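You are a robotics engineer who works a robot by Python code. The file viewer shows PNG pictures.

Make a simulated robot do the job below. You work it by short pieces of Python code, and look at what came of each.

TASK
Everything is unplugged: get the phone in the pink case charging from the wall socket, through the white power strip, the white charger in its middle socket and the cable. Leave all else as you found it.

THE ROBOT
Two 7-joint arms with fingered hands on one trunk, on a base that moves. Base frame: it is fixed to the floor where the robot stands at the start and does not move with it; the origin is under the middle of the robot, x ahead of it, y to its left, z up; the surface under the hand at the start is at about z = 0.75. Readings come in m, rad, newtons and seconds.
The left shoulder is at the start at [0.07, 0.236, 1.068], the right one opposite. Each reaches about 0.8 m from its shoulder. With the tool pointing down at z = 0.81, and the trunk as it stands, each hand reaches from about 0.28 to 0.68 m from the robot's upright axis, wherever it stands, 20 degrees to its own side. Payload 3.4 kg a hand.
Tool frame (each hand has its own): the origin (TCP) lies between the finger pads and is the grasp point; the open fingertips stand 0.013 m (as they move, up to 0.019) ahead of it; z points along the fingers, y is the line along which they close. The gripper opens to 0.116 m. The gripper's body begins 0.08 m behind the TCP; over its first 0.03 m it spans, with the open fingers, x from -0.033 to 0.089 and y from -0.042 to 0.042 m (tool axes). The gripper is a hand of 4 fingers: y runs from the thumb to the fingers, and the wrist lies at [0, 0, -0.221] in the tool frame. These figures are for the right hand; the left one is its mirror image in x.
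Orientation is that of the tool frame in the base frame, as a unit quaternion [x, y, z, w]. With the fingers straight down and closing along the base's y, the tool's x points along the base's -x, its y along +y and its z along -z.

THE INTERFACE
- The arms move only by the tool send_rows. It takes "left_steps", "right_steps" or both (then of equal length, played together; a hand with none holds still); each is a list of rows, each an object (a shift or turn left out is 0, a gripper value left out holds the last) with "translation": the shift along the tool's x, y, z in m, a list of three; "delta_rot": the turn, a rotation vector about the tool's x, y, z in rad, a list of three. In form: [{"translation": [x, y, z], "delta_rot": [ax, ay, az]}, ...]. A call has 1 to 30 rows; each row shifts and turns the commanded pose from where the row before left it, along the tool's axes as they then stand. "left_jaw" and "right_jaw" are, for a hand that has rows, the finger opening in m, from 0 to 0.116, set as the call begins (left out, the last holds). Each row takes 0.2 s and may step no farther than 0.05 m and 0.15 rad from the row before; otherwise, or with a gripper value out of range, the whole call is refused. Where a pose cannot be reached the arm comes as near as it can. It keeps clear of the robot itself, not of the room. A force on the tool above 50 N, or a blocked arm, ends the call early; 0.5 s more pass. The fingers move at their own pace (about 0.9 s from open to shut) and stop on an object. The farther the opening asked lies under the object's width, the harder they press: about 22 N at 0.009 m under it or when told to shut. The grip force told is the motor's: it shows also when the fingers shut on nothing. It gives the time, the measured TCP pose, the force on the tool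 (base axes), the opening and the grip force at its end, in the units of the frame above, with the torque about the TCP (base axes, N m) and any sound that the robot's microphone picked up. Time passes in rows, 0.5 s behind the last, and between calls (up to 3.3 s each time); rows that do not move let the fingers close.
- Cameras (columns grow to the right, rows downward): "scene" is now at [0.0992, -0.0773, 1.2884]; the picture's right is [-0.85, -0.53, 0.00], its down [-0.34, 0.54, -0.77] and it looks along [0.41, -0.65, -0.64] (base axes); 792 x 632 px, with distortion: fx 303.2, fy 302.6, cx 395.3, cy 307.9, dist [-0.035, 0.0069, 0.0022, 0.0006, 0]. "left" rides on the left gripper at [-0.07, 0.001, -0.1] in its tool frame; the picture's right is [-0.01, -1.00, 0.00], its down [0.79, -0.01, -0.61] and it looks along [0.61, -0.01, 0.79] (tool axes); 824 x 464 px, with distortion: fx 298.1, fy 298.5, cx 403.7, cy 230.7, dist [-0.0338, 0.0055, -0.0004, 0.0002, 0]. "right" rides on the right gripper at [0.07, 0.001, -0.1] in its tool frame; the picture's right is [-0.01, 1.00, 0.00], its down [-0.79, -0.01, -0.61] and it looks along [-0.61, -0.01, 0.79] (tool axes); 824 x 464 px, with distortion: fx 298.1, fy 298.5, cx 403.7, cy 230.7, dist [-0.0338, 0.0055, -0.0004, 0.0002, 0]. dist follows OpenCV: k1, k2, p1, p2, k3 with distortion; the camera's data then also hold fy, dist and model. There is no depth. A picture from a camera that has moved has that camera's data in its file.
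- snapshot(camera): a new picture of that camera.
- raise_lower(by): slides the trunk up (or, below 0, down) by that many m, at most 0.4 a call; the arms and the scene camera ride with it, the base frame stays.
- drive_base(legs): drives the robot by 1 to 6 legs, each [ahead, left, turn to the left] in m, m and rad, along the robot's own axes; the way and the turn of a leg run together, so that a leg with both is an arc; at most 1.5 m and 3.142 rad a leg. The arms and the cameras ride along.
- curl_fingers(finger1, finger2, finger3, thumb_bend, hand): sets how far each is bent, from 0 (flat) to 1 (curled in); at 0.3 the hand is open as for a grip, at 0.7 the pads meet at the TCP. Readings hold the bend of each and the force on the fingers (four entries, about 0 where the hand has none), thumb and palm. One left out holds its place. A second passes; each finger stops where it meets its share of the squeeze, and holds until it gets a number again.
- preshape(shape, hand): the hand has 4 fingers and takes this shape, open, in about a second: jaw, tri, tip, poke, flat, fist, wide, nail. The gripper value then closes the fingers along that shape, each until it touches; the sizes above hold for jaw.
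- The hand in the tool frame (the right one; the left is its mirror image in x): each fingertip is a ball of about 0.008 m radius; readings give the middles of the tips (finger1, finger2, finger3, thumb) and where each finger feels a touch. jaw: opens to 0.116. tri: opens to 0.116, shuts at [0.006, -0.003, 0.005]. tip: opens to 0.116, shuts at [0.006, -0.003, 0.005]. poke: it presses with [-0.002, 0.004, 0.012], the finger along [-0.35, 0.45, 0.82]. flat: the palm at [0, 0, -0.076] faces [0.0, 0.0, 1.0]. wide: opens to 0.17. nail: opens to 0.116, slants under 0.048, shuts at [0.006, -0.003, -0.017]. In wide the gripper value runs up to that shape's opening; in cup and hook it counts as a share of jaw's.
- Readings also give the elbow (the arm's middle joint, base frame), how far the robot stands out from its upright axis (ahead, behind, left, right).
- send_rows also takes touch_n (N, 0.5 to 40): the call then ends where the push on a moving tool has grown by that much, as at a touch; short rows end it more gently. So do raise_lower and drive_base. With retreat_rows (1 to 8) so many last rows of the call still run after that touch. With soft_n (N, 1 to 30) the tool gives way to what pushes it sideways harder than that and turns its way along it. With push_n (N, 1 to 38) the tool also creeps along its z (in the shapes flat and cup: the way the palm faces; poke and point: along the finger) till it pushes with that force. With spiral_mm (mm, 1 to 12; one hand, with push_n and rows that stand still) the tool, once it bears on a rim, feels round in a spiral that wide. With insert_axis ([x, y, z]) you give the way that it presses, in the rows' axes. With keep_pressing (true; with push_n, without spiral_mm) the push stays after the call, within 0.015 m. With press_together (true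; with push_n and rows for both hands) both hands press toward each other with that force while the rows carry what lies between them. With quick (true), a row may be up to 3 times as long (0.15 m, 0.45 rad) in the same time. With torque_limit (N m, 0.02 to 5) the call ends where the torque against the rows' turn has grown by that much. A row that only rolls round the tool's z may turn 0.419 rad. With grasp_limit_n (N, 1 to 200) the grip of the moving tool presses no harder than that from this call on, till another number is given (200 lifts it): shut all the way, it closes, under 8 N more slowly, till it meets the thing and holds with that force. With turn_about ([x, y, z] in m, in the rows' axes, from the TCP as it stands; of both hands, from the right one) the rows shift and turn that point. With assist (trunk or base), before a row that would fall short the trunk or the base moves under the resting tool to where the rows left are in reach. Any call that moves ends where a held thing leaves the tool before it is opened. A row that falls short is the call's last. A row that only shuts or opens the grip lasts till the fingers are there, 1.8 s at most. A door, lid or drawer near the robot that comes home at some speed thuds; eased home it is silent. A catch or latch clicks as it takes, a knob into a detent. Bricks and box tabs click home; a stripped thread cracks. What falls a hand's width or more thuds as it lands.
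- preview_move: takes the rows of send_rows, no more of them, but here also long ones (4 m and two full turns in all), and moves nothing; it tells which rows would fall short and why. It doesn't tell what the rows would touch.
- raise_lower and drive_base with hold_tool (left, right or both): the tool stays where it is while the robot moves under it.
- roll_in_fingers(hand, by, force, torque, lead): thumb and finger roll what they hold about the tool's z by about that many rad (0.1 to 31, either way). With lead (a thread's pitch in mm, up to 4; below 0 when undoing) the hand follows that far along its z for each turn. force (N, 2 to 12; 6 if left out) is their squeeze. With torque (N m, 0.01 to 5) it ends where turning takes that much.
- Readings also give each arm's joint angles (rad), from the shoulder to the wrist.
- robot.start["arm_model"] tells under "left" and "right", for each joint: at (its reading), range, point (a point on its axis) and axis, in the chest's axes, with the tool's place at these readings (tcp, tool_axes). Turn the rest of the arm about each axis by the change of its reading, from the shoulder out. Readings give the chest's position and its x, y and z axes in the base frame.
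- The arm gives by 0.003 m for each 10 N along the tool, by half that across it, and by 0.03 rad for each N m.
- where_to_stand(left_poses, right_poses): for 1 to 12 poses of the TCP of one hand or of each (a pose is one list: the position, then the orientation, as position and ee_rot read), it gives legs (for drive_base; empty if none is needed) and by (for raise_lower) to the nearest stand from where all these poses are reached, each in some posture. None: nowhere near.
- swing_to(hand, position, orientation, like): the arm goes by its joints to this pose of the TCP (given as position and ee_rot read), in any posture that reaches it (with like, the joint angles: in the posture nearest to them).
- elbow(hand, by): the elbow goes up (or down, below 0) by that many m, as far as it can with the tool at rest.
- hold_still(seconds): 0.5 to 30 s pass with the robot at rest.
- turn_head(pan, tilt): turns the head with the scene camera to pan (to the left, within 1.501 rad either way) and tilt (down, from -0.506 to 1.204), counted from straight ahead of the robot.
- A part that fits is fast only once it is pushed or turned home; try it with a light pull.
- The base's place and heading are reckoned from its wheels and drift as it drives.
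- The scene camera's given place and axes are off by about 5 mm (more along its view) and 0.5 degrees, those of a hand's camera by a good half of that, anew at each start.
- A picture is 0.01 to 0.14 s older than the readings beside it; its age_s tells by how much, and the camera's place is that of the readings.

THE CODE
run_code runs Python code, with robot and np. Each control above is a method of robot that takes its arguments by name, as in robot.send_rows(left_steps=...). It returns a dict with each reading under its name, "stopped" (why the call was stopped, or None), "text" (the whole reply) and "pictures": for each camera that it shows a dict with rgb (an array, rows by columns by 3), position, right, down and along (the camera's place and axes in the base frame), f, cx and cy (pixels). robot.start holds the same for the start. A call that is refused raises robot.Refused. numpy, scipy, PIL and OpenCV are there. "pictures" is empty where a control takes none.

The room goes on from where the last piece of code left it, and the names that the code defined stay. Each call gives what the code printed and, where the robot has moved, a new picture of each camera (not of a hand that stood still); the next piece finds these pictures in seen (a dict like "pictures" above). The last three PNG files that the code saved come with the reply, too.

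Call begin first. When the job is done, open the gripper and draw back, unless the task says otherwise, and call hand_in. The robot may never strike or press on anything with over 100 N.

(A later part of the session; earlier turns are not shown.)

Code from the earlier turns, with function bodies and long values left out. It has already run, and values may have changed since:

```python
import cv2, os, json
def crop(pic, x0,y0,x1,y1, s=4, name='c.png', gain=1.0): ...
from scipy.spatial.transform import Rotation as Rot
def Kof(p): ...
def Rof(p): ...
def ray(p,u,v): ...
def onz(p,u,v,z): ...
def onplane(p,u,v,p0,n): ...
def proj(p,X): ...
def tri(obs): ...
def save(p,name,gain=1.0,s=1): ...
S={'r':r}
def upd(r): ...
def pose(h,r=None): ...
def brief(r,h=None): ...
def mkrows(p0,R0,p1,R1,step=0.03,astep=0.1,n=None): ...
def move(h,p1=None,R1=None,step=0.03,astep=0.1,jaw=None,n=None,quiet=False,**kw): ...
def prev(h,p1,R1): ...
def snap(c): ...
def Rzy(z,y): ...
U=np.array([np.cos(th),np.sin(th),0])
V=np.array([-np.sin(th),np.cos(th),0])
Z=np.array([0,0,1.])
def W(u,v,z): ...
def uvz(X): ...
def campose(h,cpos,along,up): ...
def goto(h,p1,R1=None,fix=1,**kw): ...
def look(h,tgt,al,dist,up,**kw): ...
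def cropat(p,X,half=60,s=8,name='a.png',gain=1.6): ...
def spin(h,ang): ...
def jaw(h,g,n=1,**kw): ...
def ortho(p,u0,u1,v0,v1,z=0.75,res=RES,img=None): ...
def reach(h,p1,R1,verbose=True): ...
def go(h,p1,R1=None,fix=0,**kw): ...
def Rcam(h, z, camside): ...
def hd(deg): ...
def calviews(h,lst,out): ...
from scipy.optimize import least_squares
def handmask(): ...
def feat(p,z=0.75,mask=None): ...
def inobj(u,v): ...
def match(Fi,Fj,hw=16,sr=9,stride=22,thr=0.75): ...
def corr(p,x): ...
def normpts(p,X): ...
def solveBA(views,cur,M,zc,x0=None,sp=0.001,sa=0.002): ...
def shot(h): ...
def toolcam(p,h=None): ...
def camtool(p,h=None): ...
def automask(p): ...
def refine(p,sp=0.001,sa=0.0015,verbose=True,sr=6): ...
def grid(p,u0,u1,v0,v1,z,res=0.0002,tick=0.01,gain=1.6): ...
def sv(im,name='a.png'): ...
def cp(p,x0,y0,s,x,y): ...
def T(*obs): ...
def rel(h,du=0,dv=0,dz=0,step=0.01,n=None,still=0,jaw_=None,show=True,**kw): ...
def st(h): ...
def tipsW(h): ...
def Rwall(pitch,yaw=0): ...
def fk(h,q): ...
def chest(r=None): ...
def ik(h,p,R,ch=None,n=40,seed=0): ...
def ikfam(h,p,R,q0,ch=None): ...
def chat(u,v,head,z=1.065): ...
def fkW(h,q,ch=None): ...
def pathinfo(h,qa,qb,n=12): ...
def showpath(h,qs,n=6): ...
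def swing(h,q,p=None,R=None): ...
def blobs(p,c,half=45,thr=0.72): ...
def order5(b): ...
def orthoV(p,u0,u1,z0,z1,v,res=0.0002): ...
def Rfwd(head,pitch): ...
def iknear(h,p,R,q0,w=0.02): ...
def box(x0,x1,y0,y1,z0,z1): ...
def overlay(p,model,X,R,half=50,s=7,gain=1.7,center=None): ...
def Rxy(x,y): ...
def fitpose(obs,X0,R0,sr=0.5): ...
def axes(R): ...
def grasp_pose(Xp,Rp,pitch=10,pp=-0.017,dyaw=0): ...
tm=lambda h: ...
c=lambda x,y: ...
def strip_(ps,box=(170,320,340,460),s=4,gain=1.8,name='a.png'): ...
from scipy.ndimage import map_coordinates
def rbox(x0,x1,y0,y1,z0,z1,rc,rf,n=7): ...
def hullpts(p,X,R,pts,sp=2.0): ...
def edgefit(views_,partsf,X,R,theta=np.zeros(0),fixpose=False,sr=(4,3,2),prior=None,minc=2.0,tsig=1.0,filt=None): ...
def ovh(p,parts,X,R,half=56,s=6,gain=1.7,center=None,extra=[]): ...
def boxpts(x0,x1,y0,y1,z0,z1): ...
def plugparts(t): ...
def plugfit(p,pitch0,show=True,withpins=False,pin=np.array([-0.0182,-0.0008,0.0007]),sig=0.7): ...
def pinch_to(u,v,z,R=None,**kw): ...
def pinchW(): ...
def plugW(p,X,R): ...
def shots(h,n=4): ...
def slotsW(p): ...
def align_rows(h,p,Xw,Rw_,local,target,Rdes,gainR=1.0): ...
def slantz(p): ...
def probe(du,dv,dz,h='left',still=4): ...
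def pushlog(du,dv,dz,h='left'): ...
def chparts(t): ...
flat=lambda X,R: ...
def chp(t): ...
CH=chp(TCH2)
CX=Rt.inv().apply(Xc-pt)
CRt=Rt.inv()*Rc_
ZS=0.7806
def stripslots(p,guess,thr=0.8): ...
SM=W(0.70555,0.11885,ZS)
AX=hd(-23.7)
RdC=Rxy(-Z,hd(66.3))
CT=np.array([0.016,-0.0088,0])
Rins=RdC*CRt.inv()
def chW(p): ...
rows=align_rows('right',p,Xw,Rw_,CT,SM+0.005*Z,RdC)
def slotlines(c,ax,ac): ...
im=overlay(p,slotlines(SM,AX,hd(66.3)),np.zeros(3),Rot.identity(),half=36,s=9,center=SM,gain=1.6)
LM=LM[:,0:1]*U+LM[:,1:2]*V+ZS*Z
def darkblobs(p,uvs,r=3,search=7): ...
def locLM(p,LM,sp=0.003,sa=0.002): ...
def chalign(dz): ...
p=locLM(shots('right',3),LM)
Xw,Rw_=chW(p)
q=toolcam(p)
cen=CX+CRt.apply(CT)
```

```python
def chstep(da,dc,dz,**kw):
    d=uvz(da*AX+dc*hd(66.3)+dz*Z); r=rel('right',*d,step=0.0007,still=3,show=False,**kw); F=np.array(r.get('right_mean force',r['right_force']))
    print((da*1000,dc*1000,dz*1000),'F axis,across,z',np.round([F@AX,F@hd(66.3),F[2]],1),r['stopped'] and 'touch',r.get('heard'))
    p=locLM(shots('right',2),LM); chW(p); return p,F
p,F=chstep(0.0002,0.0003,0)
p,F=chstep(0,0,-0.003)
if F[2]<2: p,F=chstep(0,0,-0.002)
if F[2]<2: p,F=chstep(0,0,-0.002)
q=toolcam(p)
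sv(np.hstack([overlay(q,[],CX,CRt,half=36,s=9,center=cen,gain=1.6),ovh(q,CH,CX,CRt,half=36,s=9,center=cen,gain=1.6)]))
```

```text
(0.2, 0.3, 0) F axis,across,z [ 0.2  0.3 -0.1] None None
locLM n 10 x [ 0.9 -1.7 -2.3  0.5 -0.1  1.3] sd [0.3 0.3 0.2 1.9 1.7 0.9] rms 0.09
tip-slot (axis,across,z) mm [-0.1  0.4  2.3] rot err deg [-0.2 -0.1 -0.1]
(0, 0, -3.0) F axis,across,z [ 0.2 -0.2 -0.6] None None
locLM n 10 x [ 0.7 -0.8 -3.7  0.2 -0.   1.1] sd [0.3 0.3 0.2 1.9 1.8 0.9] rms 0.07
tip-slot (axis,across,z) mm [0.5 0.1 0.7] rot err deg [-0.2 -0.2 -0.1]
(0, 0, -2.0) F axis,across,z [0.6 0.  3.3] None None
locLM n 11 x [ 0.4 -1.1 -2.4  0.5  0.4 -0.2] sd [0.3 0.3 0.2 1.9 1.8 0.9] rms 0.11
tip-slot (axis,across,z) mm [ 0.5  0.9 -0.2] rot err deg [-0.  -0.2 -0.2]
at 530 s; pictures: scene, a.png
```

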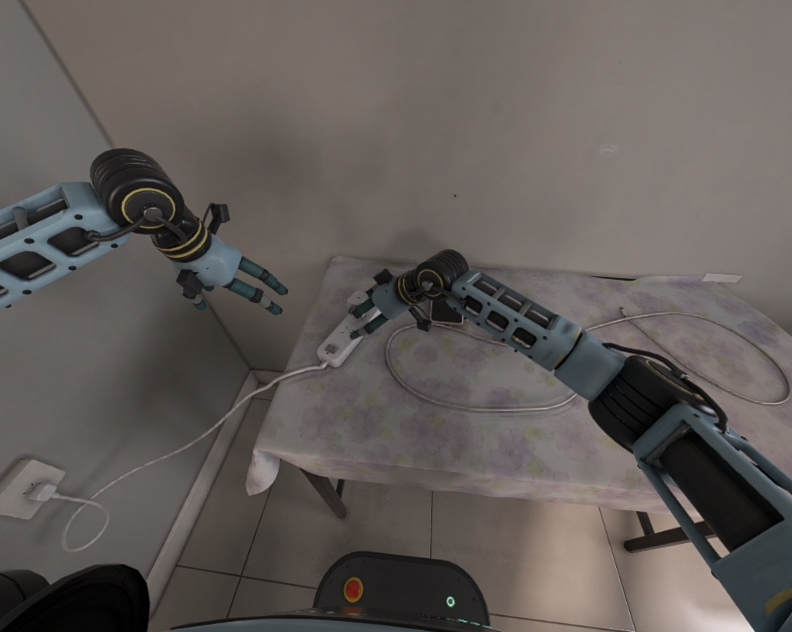

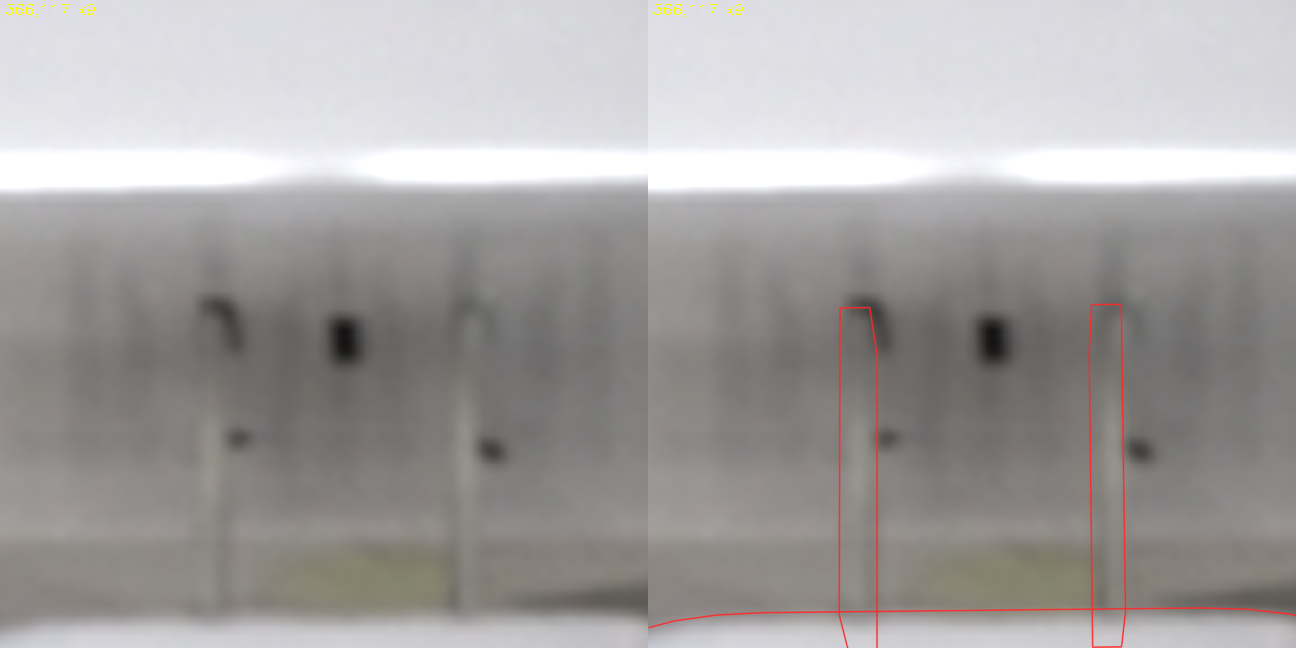

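```python
p,F=chstep(-0.0005,-0.0009,0.0012)
p,F=chstep(0,0,-0.002)
if F[2]<2: p,F=chstep(0,0,-0.002)
if F[2]<2: p,F=chstep(0,0,-0.002)
q=toolcam(p)
sv(np.hstack([overlay(q,[],CX,CRt,half=36,s=9,center=cen,gain=1.6),ovh(q,CH,CX,CRt,half=36,s=9,center=cen,gain=1.6)]))
```

```text
(-0.5, -0.9, 1.2) F axis,across,z [ 0.   0.2 -0.4] None None
locLM n 8 x [-1.  -3.  -2.6  0.2  1.7 -4.7] sd [0.3 0.3 0.2 1.9 1.9 1.1] rms 0.19
tip-slot (axis,across,z) mm [-0.  -0.4 -0.7] rot err deg [-0.2 -0.4  0.1]
(0, 0, -2.0) F axis,across,z [-0.8  0.4 -0.5] None None
locLM n 8 x [ 0.2 -1.7 -3.1  0.2  1.5 -3.9] sd [0.3 0.3 0.2 1.9 1.9 1. ] rms 0.12
tip-slot (axis,across,z) mm [ 0.1 -0.5 -2.6] rot err deg [-0.2 -0.4  0. ]
(0, 0, -2.0) F axis,across,z [-0.8  0.7  2.4] None None
locLM n 8 x [-0.  -2.  -2.7  0.2  1.5 -4.2] sd [0.3 0.3 0.2 1.9 1.9 1.1] rms 0.2
tip-slot (axis,across,z) mm [ 0.  -0.4 -3.8] rot err deg [-0.1 -0.5 -0. ]
at 534 s; pictures: scene, right, a.png
```

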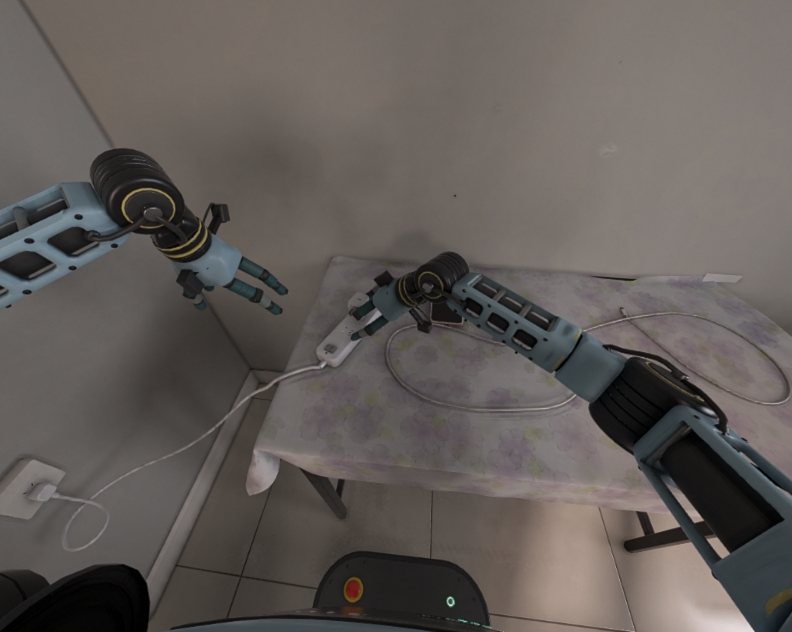

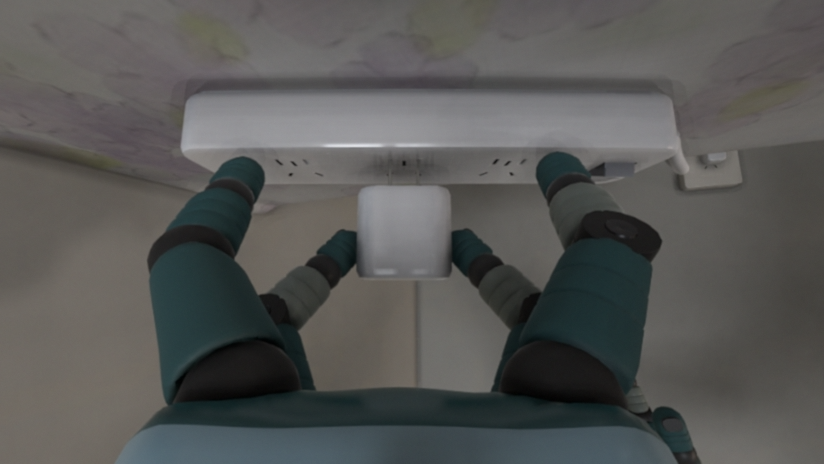

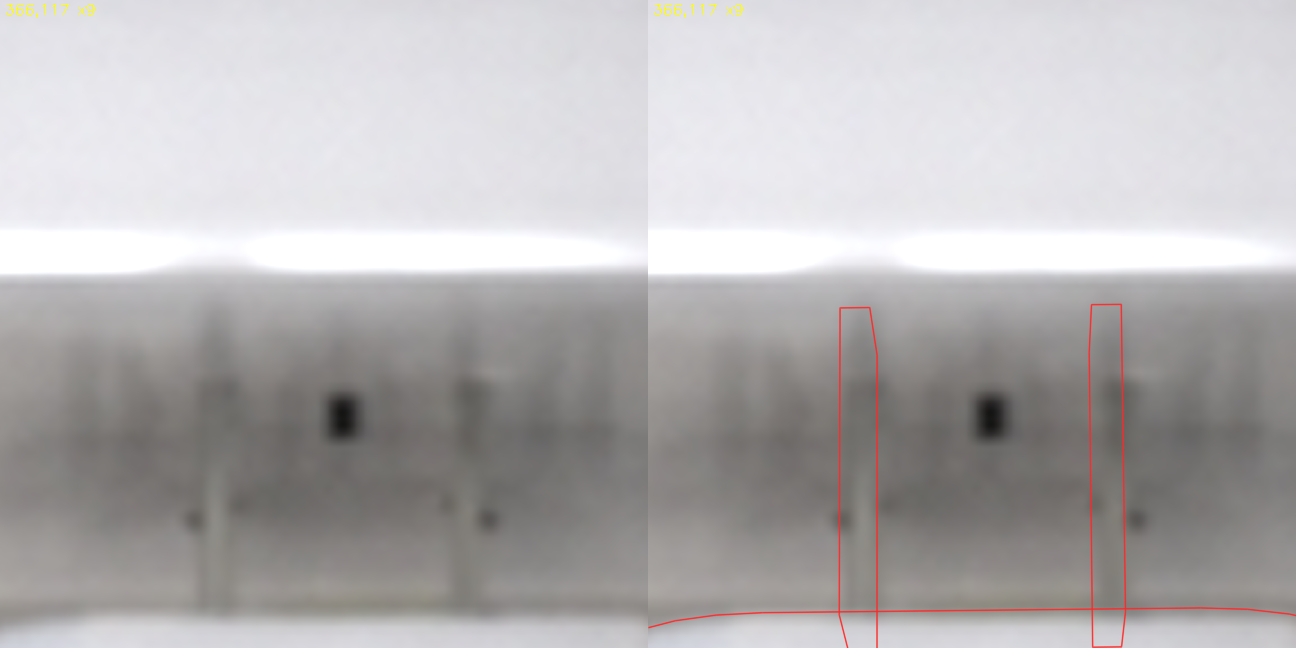

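```python
r=upd(robot.curl_fingers(finger1=0.12,thumb_bend=0.12,hand='right')); r=upd(robot.curl_fingers(finger1=0.12,thumb_bend=0.12,hand='right')); st('right'); print(tipsW('right'))
for i in range(6):
    p,F=chstep(0.0002 if i==0 else 0,0,-0.003)
    if F[2]>15 or abs(F[1])>4: break
st('right')
q=toolcam(p); sv(ovh(q,CH,CX,CRt,half=80,s=5,center=CX+CRt.apply([-0.01,0,0]),gain=1.5))
```

```text
right uvz=[701.8 110.1 809.9] F=[-0.3  0.6  2.7] T=[0.01 0.   0.01] gap=0.1499 gf=19.4 ff=[0.1, 19.9, 19.4, 0.0, 0.0, 0.0] stop=None
     right_touch : [None, [-0.0191, 0.0221, 0.0041], [-0.019, -0.0209, 0.0044], None]
[[619.8 130.2 799.3]
 [683.2 136.8 820.5]
 [732.3 113.9 821.6]
 [770.1  62.4 799.9]]
(0.2, 0, -3.0) F axis,across,z [-0.6  1.   5.9] None None
locLM n 8 x [-0.1 -2.2 -2.2  0.1  1.5 -4.3] sd [0.3 0.3 0.2 2.  1.9 1.2] rms 0.27
tip-slot (axis,across,z) mm [ 0.2 -0.2 -4.9] rot err deg [ 0.1 -0.5  0. ]
(0, 0, -3.0) F axis,across,z [-1.   1.4  8.8] None None
locLM n 8 x [-0.5 -2.6 -2.8  0.2  1.3 -3.8] sd [0.3 0.3 0.2 1.9 1.9 0.9] rms 0.13
tip-slot (axis,across,z) mm [ 0.2  0.1 -6.1] rot err deg [ 0.2 -0.6 -0.1]
(0, 0, -3.0) F axis,across,z [-0.3  1.4  7.4] None None
locLM n 8 x [ 0.6 -1.6 -1.2  0.2  1.3 -3.8] sd [0.3 0.3 0.2 1.9 1.9 1. ] rms 0.14
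tip-slot (axis,across,z) mm [ 0.  -0.1 -9.7] rot err deg [ 0.1 -0.6 -0.2]
(0, 0, -3.0) F axis,across,z [ 0.   1.8 11.6] None None
locLM n 8 x [ 0.6 -1.3 -2.2  0.2  1.3 -3.7] sd [0.3 0.3 0.2 1.9 1.9 0.9] rms 0.11
tip-slot (axis,across,z) mm [  0.    0.4 -10.7] rot err deg [ 0.3 -0.7 -0.1]
(0, 0, -3.0) F axis,across,z [ 0.8  2.6 15.5] None None
locLM n 8 x [ 1.  -0.7 -3.3  0.3  1.2 -3.3] sd [0.3 0.3 0.2 1.9 2.  0.9] rms 0.13
tip-slot (axis,across,z) mm [ -0.2   1.4 -11.7] rot err deg [ 0.4 -0.9 -0.2]
right uvz=[702.7 113.2 801.1] F=[ 1.7  2.  15.5] T=[ 0.23 -0.1  -0.03] gap=0.1498 gf=21.3 ff=[0.0, 20.7, 21.2, 0.1, 0.0, 0.0] stop=None
     right_touch : [None, [-0.0192, 0.0219, 0.0041], [-0.0196, -0.021, 0.0038], None]
at 545 s; pictures: scene, right, a.png
```

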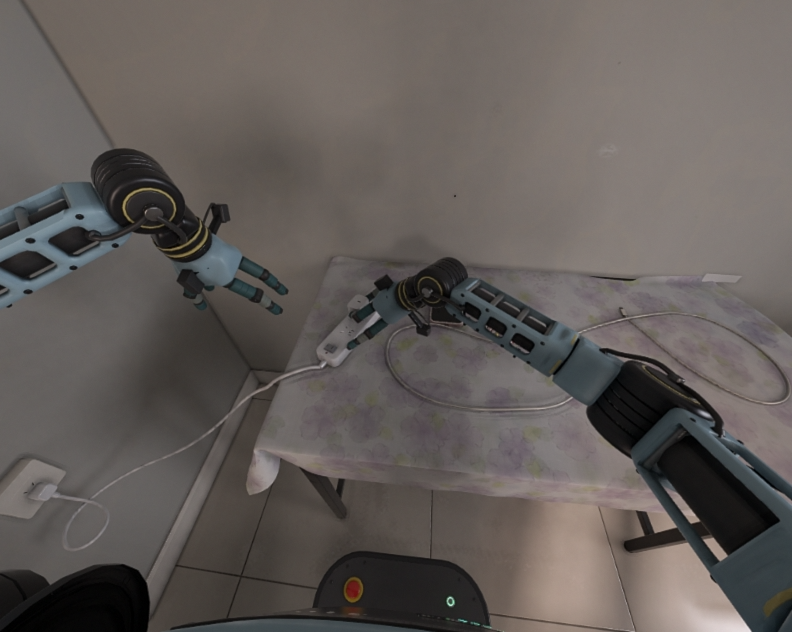

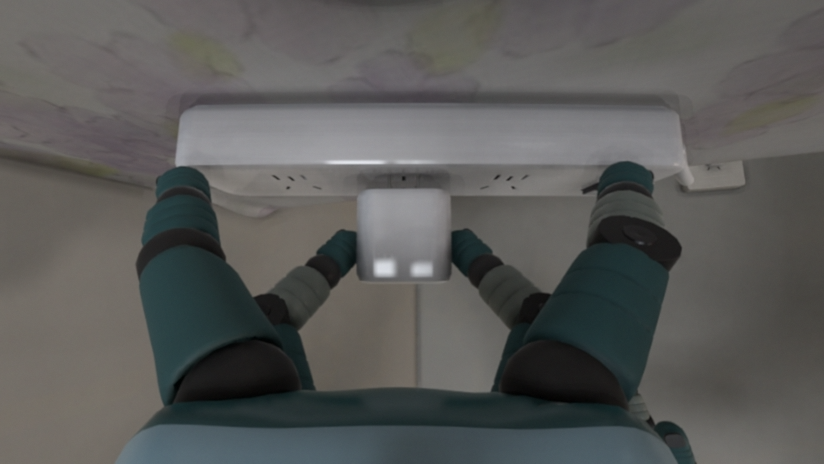

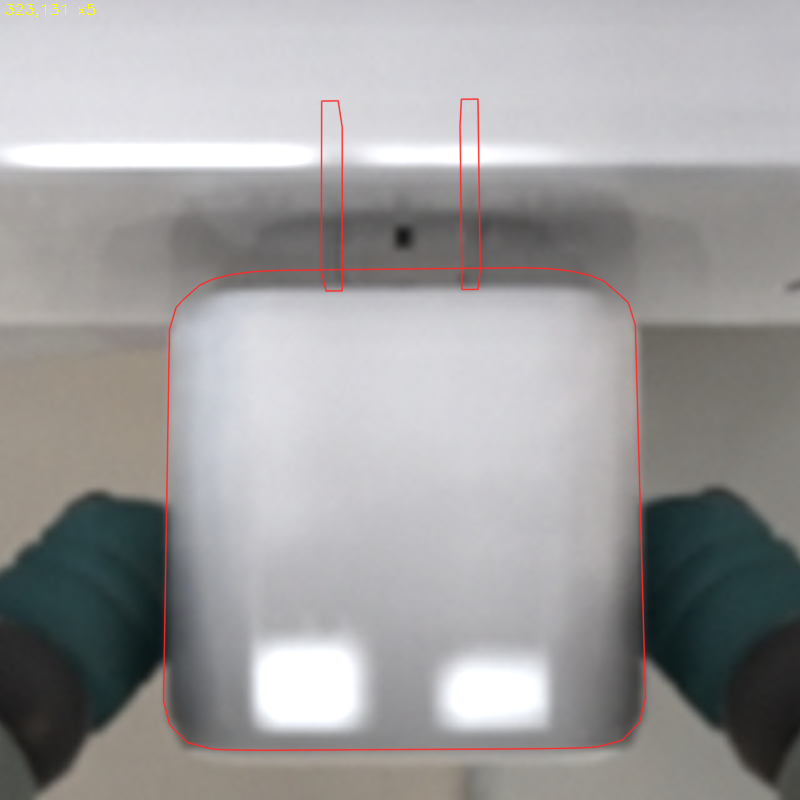

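```python
st('right')
print(S['r']['text'][:2500])
```

```text
right uvz=[702.7 113.2 801.1] F=[ 1.7  2.  15.5] T=[ 0.23 -0.1  -0.03] gap=0.1498 gf=21.3 ff=[0.0, 20.7, 21.2, 0.1, 0.0, 0.0] stop=None
     right_touch : [None, [-0.0192, 0.0219, 0.0041], [-0.0196, -0.021, 0.0038], None]
time_s: 544.9
left_position: [0.6593, 0.1346, 0.9308]
left_ee_rot: [0.131, 0.981, -0.02, 0.144]
left_force: [-0.1, 0.2, -0.3]
left_mean force: [-0.08, -0.24, -0.3]
left_torque: [-0.01, -0.01, -0.01]
left_finger_gap: 0.1161
left_finger_force: 0.1
left_shape: jaw
left_bend: [0.3, 0.3, 0.3, 0.29]
left_finger forces: [0.0, 0.1, 0.1, 0.0, 0.1, 0.1]
left_fingertips: [[-0.0186, 0.0663, 0.0047], [0.0184, 0.0658, 0.0053], [0.0192, -0.0667, 0.0046], [-0.0192, -0.0665, 0.0051]]
left_joint angles: [1.703, 1.269, -1.471, 2.032, -1.637, 1.546, -0.81]
left_elbow: [0.4202, 0.3944, 1.0858]
right_position: [0.7079, -0.0738, 0.8011]
right_ee_rot: [-0.394, 0.833, 0.163, 0.352]
right_force: [1.8, 2.5, 15.4]
right_mean force: [2.21, 1.52, 15.48]
right_torque: [0.19, -0.16, -0.03]
right_finger_gap: 0.1498
right_finger_force: 21.3
right_shape: fingers
right_bend: [0.12, 0.57, 0.58, 0.07]
right_finger forces: [0.0, 20.7, 21.2, 0.1, 0.0, 0.0]
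right_fingertips: [[0.0189, 0.0815, -0.0046], [-0.0192, 0.0257, 0.0041], [-0.0196, -0.0262, 0.003], [0.018, -0.0818, -0.0036]]
right_touch: [-, [-0.0192, 0.0219, 0.0041], [-0.0196, -0.021, 0.0038], -]
right_joint angles: [1.063, 0.204, -1.187, 1.285, -1.953, 0.881, 1.323]
right_elbow: [0.3558, -0.3739, 0.9459]
right joints allow a turn about the tool's z of: [2.094, -4.363]
trunk travel left (down, up): [-0.574, 0.366]
robot x, y, heading: [0.1218, -0.037, -0.264]
stands out: [0.657, 0.263, 0.556, 0.338]
chest position: [0.1238, -0.0327, 1.0672]
chest axes: [[0.9651, -0.2618, -0.0008], [0.2618, 0.9651, -0.0011], [0.0011, 0.0008, 1.0]]
head pan, tilt: [0.101, 0.799]
at 545 s; pictures: none, as the robot has not moved
```

```python
for i in range(5):
    F=pushlog(0,0,0.002,'right')
    if F[2]<2: break
print(tipsW('right'))
```

```text
(0, 0, 2.0) [ 0.4  1.7 11.6] [702.7 113.  801.5] [704.  113.6 802.7] None {}
(0, 0, 2.0) [-0.1  1.5  7.4] [702.6 113.  801.8] [702.9 114.3 802.8] None {}
(0, 0, 2.0) [0.4 0.8 2.7] [702.5 112.8 802.3] [702.9 112.2 804.5] None {}
(0, 0, 2.0) [-0.3  1.2  0.9] [702.6 111.8 803.1] [703.5 112.7 804.2] None {}
[[621.5 130.  792.8]
 [684.6 138.3 814.2]
 [733.1 115.7 814.8]
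 [771.   64.3 793.3]]
at 550 s; pictures: scene
```

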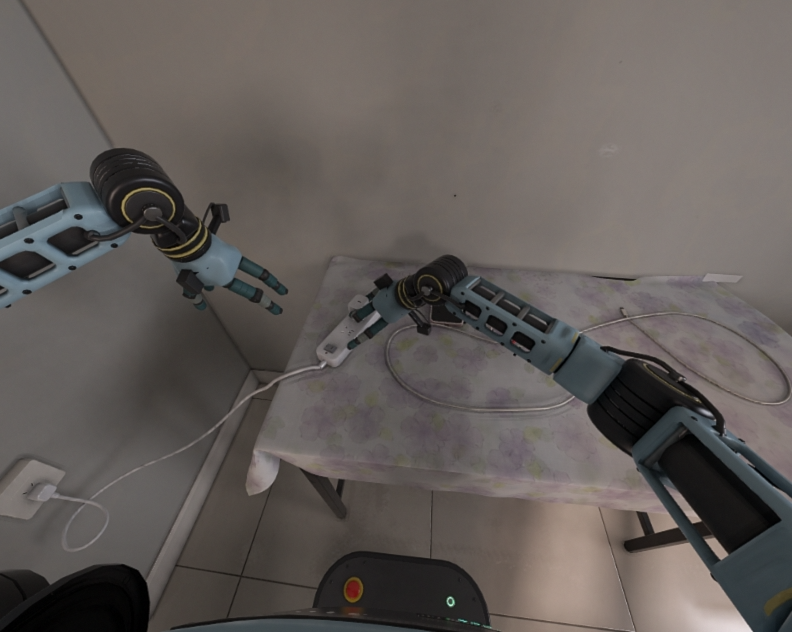

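```python
r=upd(robot.curl_fingers(finger2=0.38,finger3=0.38,hand='right')); st('right'); print(tipsW('right'))
if max(r['right_finger forces'])>2:
    r=upd(robot.curl_fingers(finger2=0.38,finger3=0.38,hand='right')); st('right'); print(tipsW('right'))
b=shot('right'); sv(b['rgb'],'a.png')
```

```text
right uvz=[702.8 111.6 803.1] F=[0.  0.1 0.1] T=[-0.03 -0.01  0.01] gap=0.1498 gf=0.0 ff=[0.1, 0.0, 0.0, 0.1, 0.0, 0.1] stop=None
[[621.7 130.  792.7]
 [660.9 149.5 812.9]
 [758.9 104.9 813.5]
 [771.1  64.  793.3]]
at 551 s; pictures: scene, a.png
```

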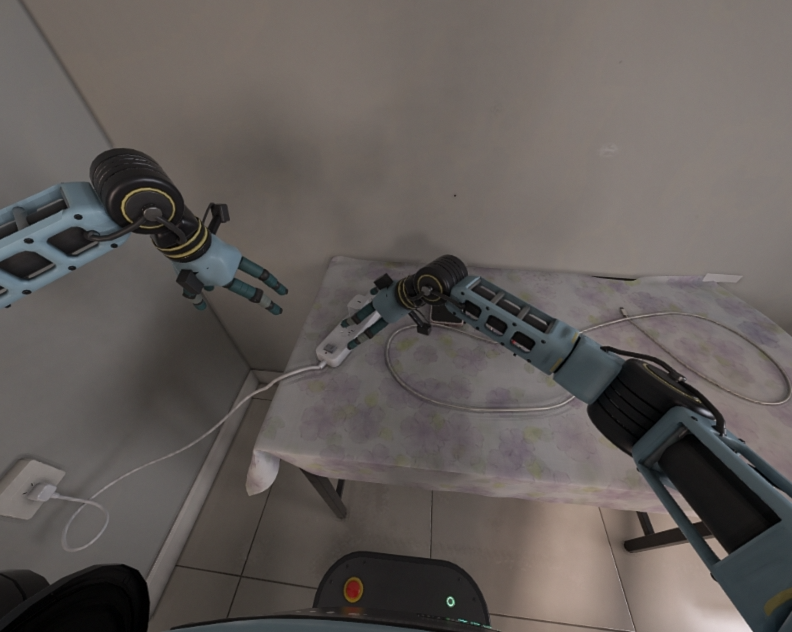

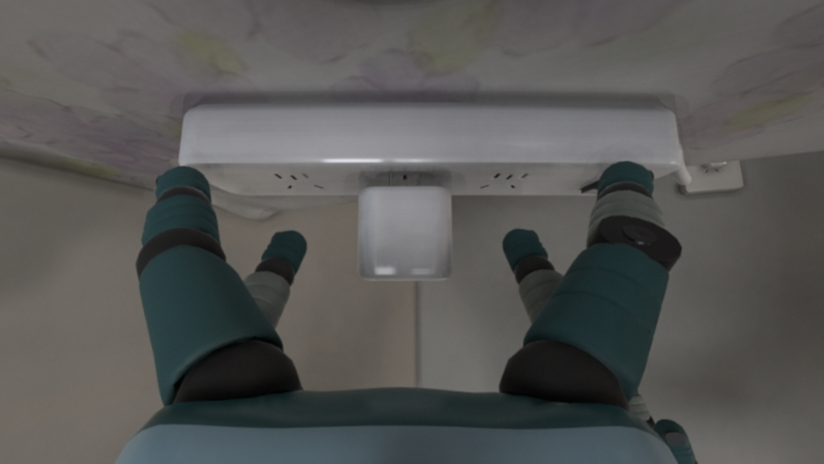

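```python
rel('right',0,0,0.065,step=0.015)
AC=hd(66.3)
Rv=Rcam('right',-Z,-AC)
# camera-side pair (x=+0.019) over SM+4.5mm*AC
Pp=SM+0.0045*AC
pv=Pp-Rv.apply([0.019,0,0]); pv[2]=0.875
print(reach('right',pv,Rv))
go('right',pv,Rv,step=0.015,astep=0.1)
jaw('right',0.0,n=6); st('right'); print(tipsW('right'))
b=shot('right'); sv(b['rgb'],'a.png')
```

```text
right uvz=[702.8 112.7 867.1] F=[-0.6 -0.3  0.3] T=[-0.02 -0.01  0.01] gap=0.1498 gf=0.0 ff=[0.0, 0.0, 0.0, 0.0, 0.1, 0.0] stop=None
UNREACH right hand would fall short: row 9, 10, 11, 12 (row 9: joint 2 at its end (1 is at the shoulder); short by 0.004 m and 0.07 rad; no clear posture reaches the last pose from here; it does with the base 0.2 m ahead and 0.0 to the left; it does with the tool turned by [0.052, -0.524, 0.0] rad about the base axes; with assist the robot looks for a place from which the rows are in reach)
False
UNREACH right hand would fall short: row 9, 10, 11, 12 (row 9: joint 2 at its end (1 is at the shoulder); short by 0.004 m and 0.07 rad; no clear posture reaches the last pose from here; it does with the base 0.2 m ahead and 0.0 to the left; it does with the tool turned by [0.052, -0.524, 0.0] rad about the base axes; with assist the robot looks for a place from which the rows are in reach)
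Traceback (most recent call last):
  File "code101", line 8, in <module>
    go('right',pv,Rv,step=0.015,astep=0.1)
    ~~^^^^^^^^^^^^^^^^^^^^^^^^^^^^^^^^^^^^
  File "code17", line 10, in go
    if not reach(h,p1,R1): raise RuntimeError('unreachable')
                           ^^^^^^^^^^^^^^^^^^^^^^^^^^^^^^^^^
RuntimeError: unreachable
at 552 s; pictures: scene, right
```

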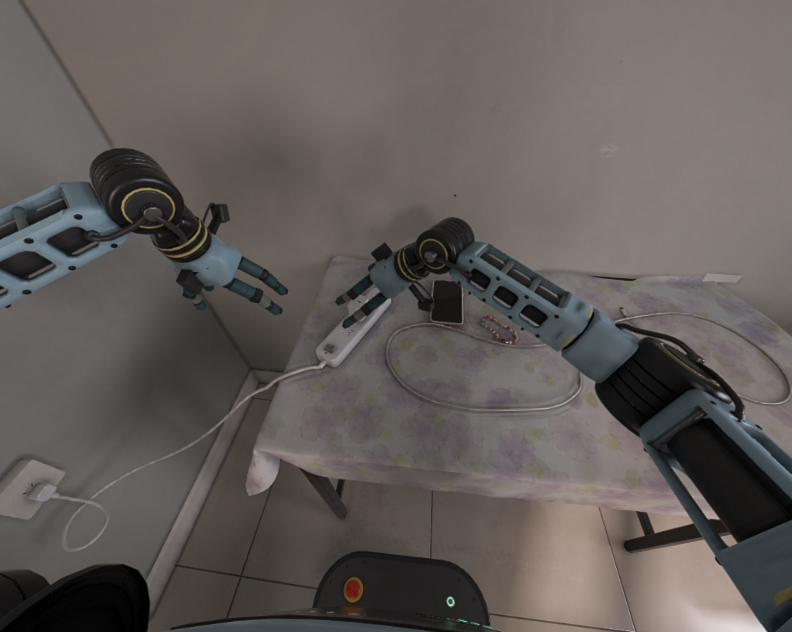

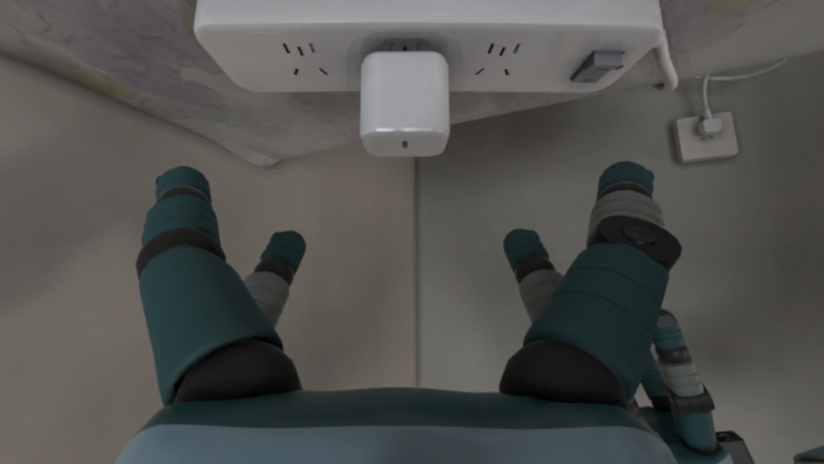

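```python
AC=hd(66.3)
p,R=pose('right')
go('right',p-0.075*AC,R,step=0.015)
p,R=pose('right'); p2=p.copy(); p2[2]=0.815
go('right',p2,R,step=0.015); st('right')
Rv=Rcam('left',-Z,AC)
Pp=SM+0.0045*AC
pv=Pp-Rv.apply([0.019,0,0]); pv[2]=0.90
print(reach('left',pv,Rv))
jaw('left',0.0,n=5)
go('left',pv,Rv,step=0.02,astep=0.1)
st('left'); print(tipsW('left'))
a=shot('left'); b=shot('right'); sv(a['rgb'],'a.png'); sv(b['rgb'],'b.png')
```

```text
right at [0.6723 0.0438 0.8676] err mm [-0.4 -0.2  0.5] ang [ 0.001 -0.002  0.001] F [0.9, -0.1, -0.3] stop None
right at [0.6734 0.043  0.8153] err mm [ 1.1 -0.7  0.3] ang [0. 0. 0.] F [0.2, 0.3, 0.2] stop None
right uvz=[673.4  43.  815.3] F=[0.1 0.3 0.2] T=[0.03 0.02 0.01] gap=0.1498 gf=0.0 ff=[0.1, 0.0, 0.1, 0.0, 0.0, 0.1] stop=None
True
left at [0.7121 0.139  0.8998] err mm [-2.9 -1.4 -0.2] ang [-0.004 -0.002 -0.004] F [0.9, -0.3, -0.4] stop None
left uvz=[712.1 139.  899.8] F=[ 0.9 -0.1 -0.4] T=[-0.04  0.02  0.07] gap=0.0001 gf=22.0 ff=[0.1, 0.0, 0.0, 0.1, 0.1, 0.1] stop=None
[[713.9 158.4 894.3]
 [698.1 124.7 896. ]
 [707.3 120.3 895.7]
 [723.1 155.3 895.1]]
at 565 s; pictures: scene, right, left, a.png, b.png
```

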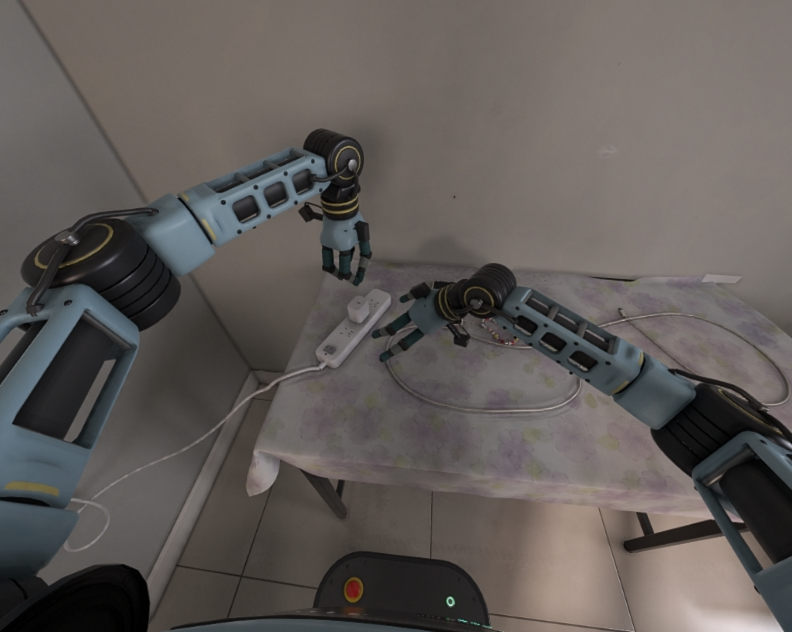

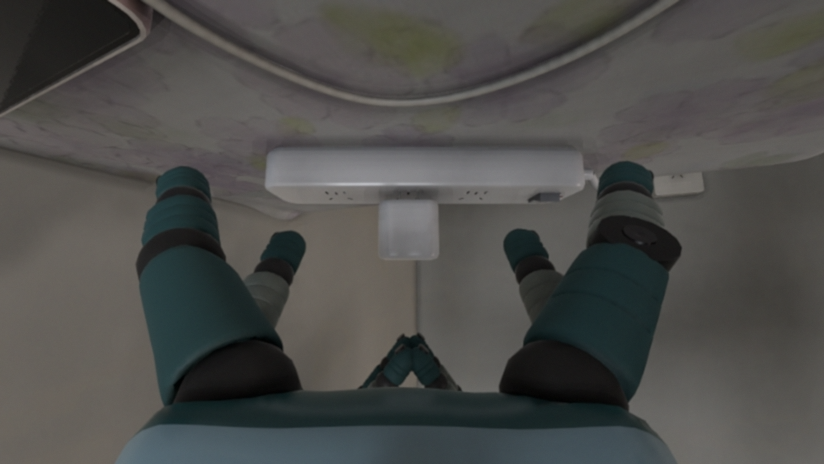

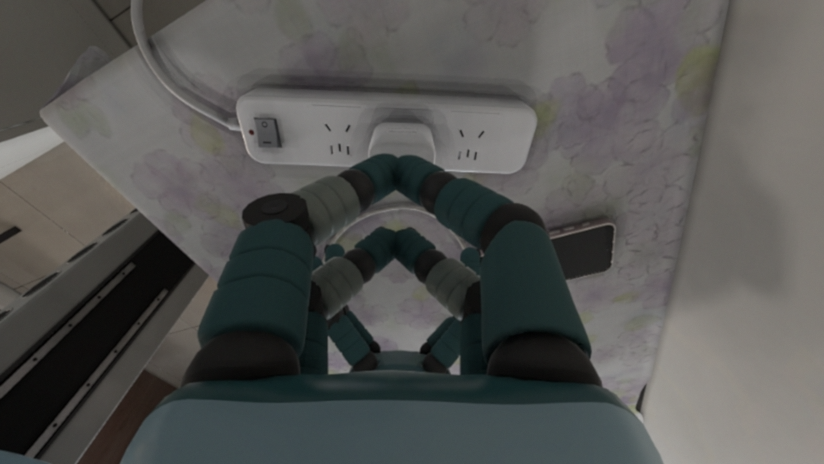

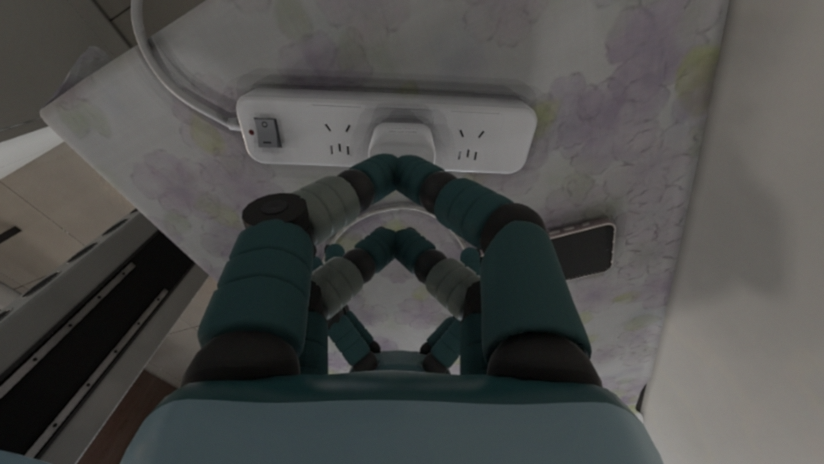

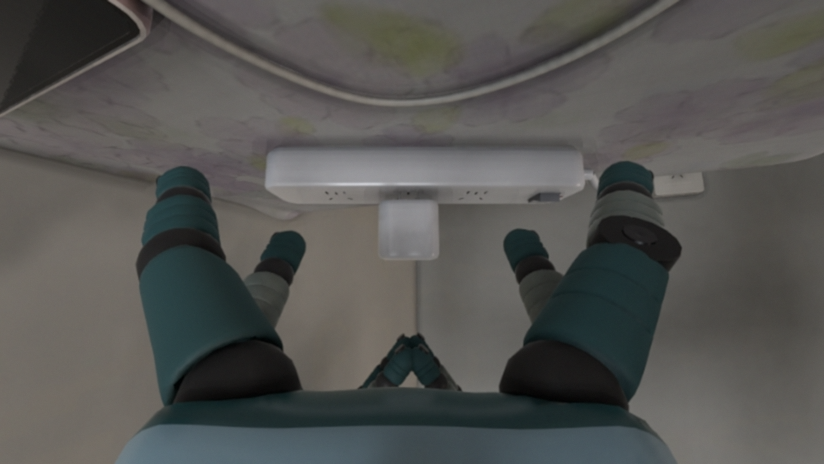

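```python
t=tipsW('left'); m=(t[1]+t[2])/2/1000; d=uvz(Pp)-m
rel('left',d[0],d[1],-0.05,step=0.01,still=2); print(tipsW('left'))
rel('left',0,0,-0.014,step=0.002,touch_n=2.5); print(tipsW('left'))
a=shot('left'); b=shot('right'); sv(crop(b,(330,150,490,330),4) if False else b['rgb'],'b.png')
```

```text
left uvz=[719.3 139.5 849.8] F=[-0.2 -0.1 -0.1] T=[-0.01  0.04  0.02] gap=0.0001 gf=22.4 ff=[0.0, 0.0, 0.0, 0.0, 0.1, 0.0] stop=None
[[721.2 158.9 844.3]
 [705.3 125.2 845.9]
 [714.5 120.9 845.6]
 [730.3 155.8 845.2]]
left uvz=[719.5 139.8 842.2] F=[-1.   0.2 -0.1] T=[ 0.01  0.01 -0.03] gap=0.0001 gf=21.9 ff=[0.0, 0.0, 0.0, 0.0, 0.0, 0.0] stop=stopped in row 7 (left hand): the force on the tool changed by as much as was asked; the commanded pose now lies on the row's line, as far along as the tool got
     stopped in row 7 (left hand) : the force on the tool changed by as much as was asked; the commanded pose now lies on the row's line, as far along as the tool got
[[721.4 159.1 836.7]
 [705.5 125.5 838.4]
 [714.8 121.1 838.1]
 [730.5 156.  837.5]]
at 569 s; pictures: scene, left, b.png
```

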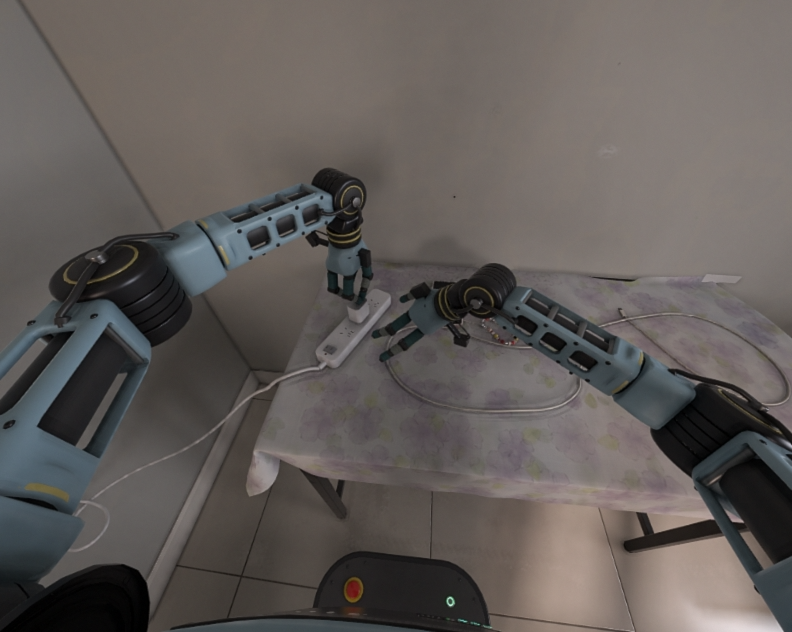

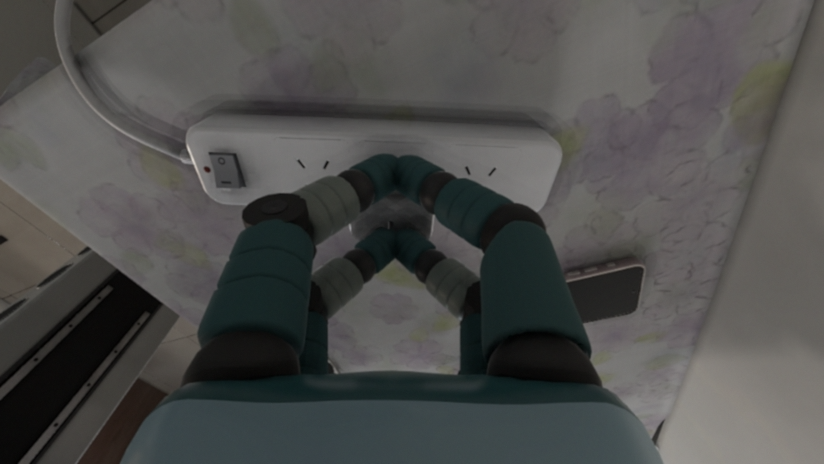

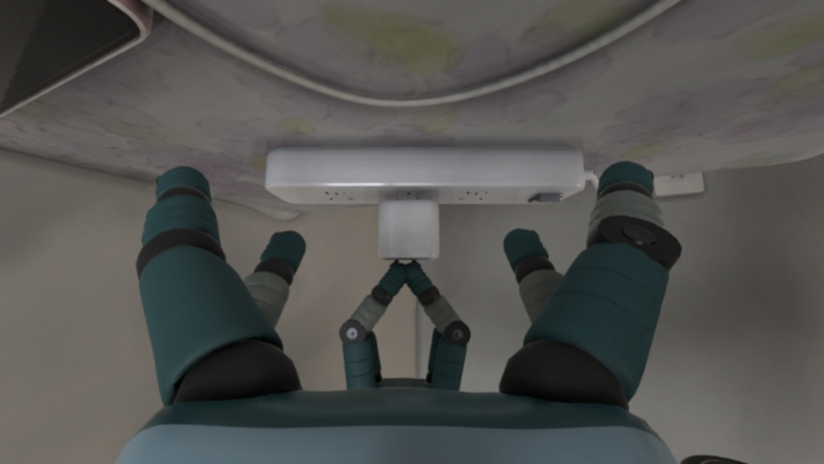

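```python
d=uvz(-0.002*AX)
rel('left',d[0],d[1],0.001,step=0.002,still=1)
ps=[shot('right')]
for i in range(10):
    F=pushlog(0,0,-0.0025,'left')
    if 'heard' in S['r'] or F[2]>30: break
ps.append(shot('right'))
strip_(ps,box=(160,300,340,480),s=4,gain=1.6)
```

```text
left uvz=[717.7 140.1 841.7] F=[ 0.9 -0.1 -0.4] T=[ 0.02 -0.   -0.02] gap=0.0001 gf=22.3 ff=[0.0, 0.0, 0.0, 0.0, 0.0, 0.0] stop=None
(0, 0, -2.5) [ 0.4 -0.3  2. ] [716.6 140.2 841. ] [716.5 139.5 841.4] None {}
(0, 0, -2.5) [ 1.2 -0.3  8.1] [716.6 141.1 842.4] [715.  139.7 841. ] None {}
(0, 0, -2.5) [ 0.4  1.4 12.5] [716.5 140.7 842.2] [715.  139.2 840.8] None {}
(0, 0, -2.5) [ 0.9  0.4 16.2] [716.4 140.6 839.4] [715.9 139.3 840.2] None {}
(0, 0, -2.5) [ 0.4  0.9 20.3] [716.8 140.7 839.1] [715.6 139.2 839.6] None {}
(0, 0, -2.5) [ 1.6  1.5 24.2] [716.2 139.2 839.4] [715.9 139.5 838.4] None {}
(0, 0, -2.5) [ 1.9  0.6 21.7] [716.7 139.  835.6] [715.  139.8 835.9] None {'heard': 'snap'}
at 578 s; pictures: scene, left, a.png
```

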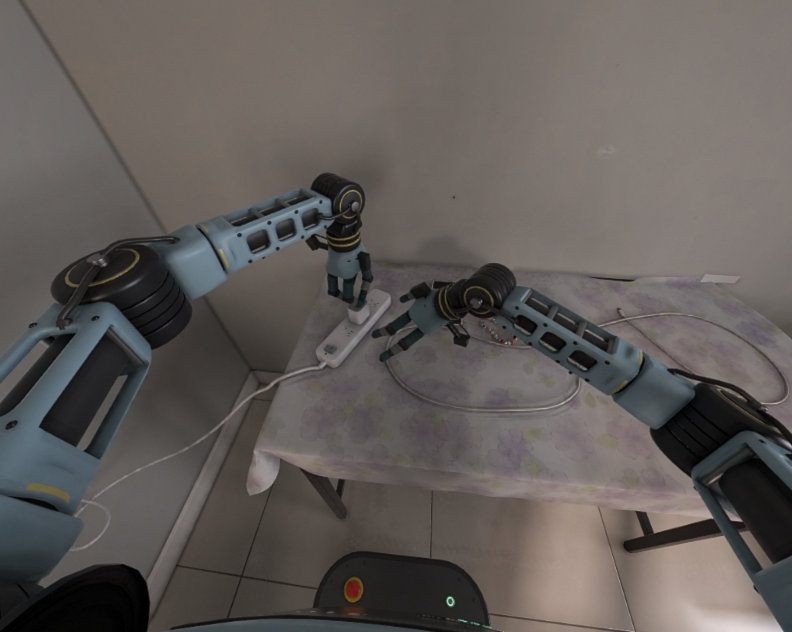

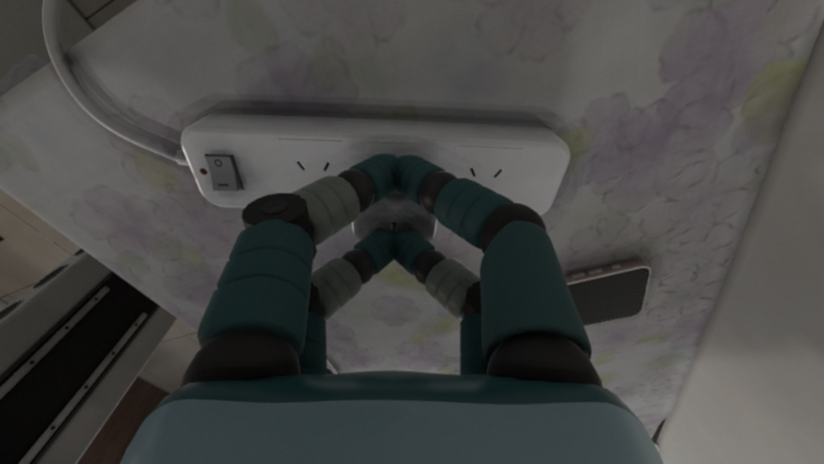

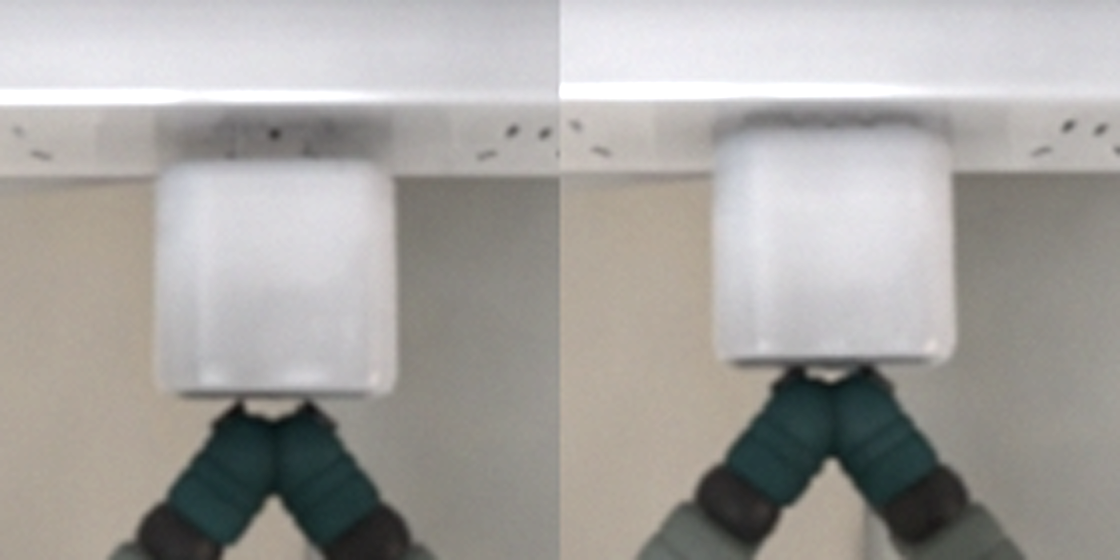

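```python
F=pushlog(0,0,-0.0025,'left'); b1=shot('right')
rel('left',0,0,0.02,step=0.004,still=1); b2=shot('right')
rel('left',0,0,0.04,step=0.01,still=1)
jaw('left',0.116,n=5)
a=shot('left'); 
strip_([b1,b2],box=(160,300,340,480),s=4,gain=1.6)
sv(a['rgb'],'b.png')
```

```text
(0, 0, -2.5) [ 1.5 -0.  24.3] [717.1 140.2 835.7] [716.3 139.9 834.9] None {}
left uvz=[716.9 141.3 842.2] F=[-0.1  0.3  0.2] T=[-0.04 -0.02  0.03] gap=0.0001 gf=21.9 ff=[0.0, 0.0, 0.0, 0.0, 0.0, 0.1] stop=None
left uvz=[717.1 142.8 881.4] F=[-0.1 -0.9  0.7] T=[0.   0.   0.05] gap=0.0001 gf=21.7 ff=[0.1, 0.0, 0.0, 0.0, 0.0, 0.0] stop=None
at 584 s; pictures: scene, left, a.png, b.png
```

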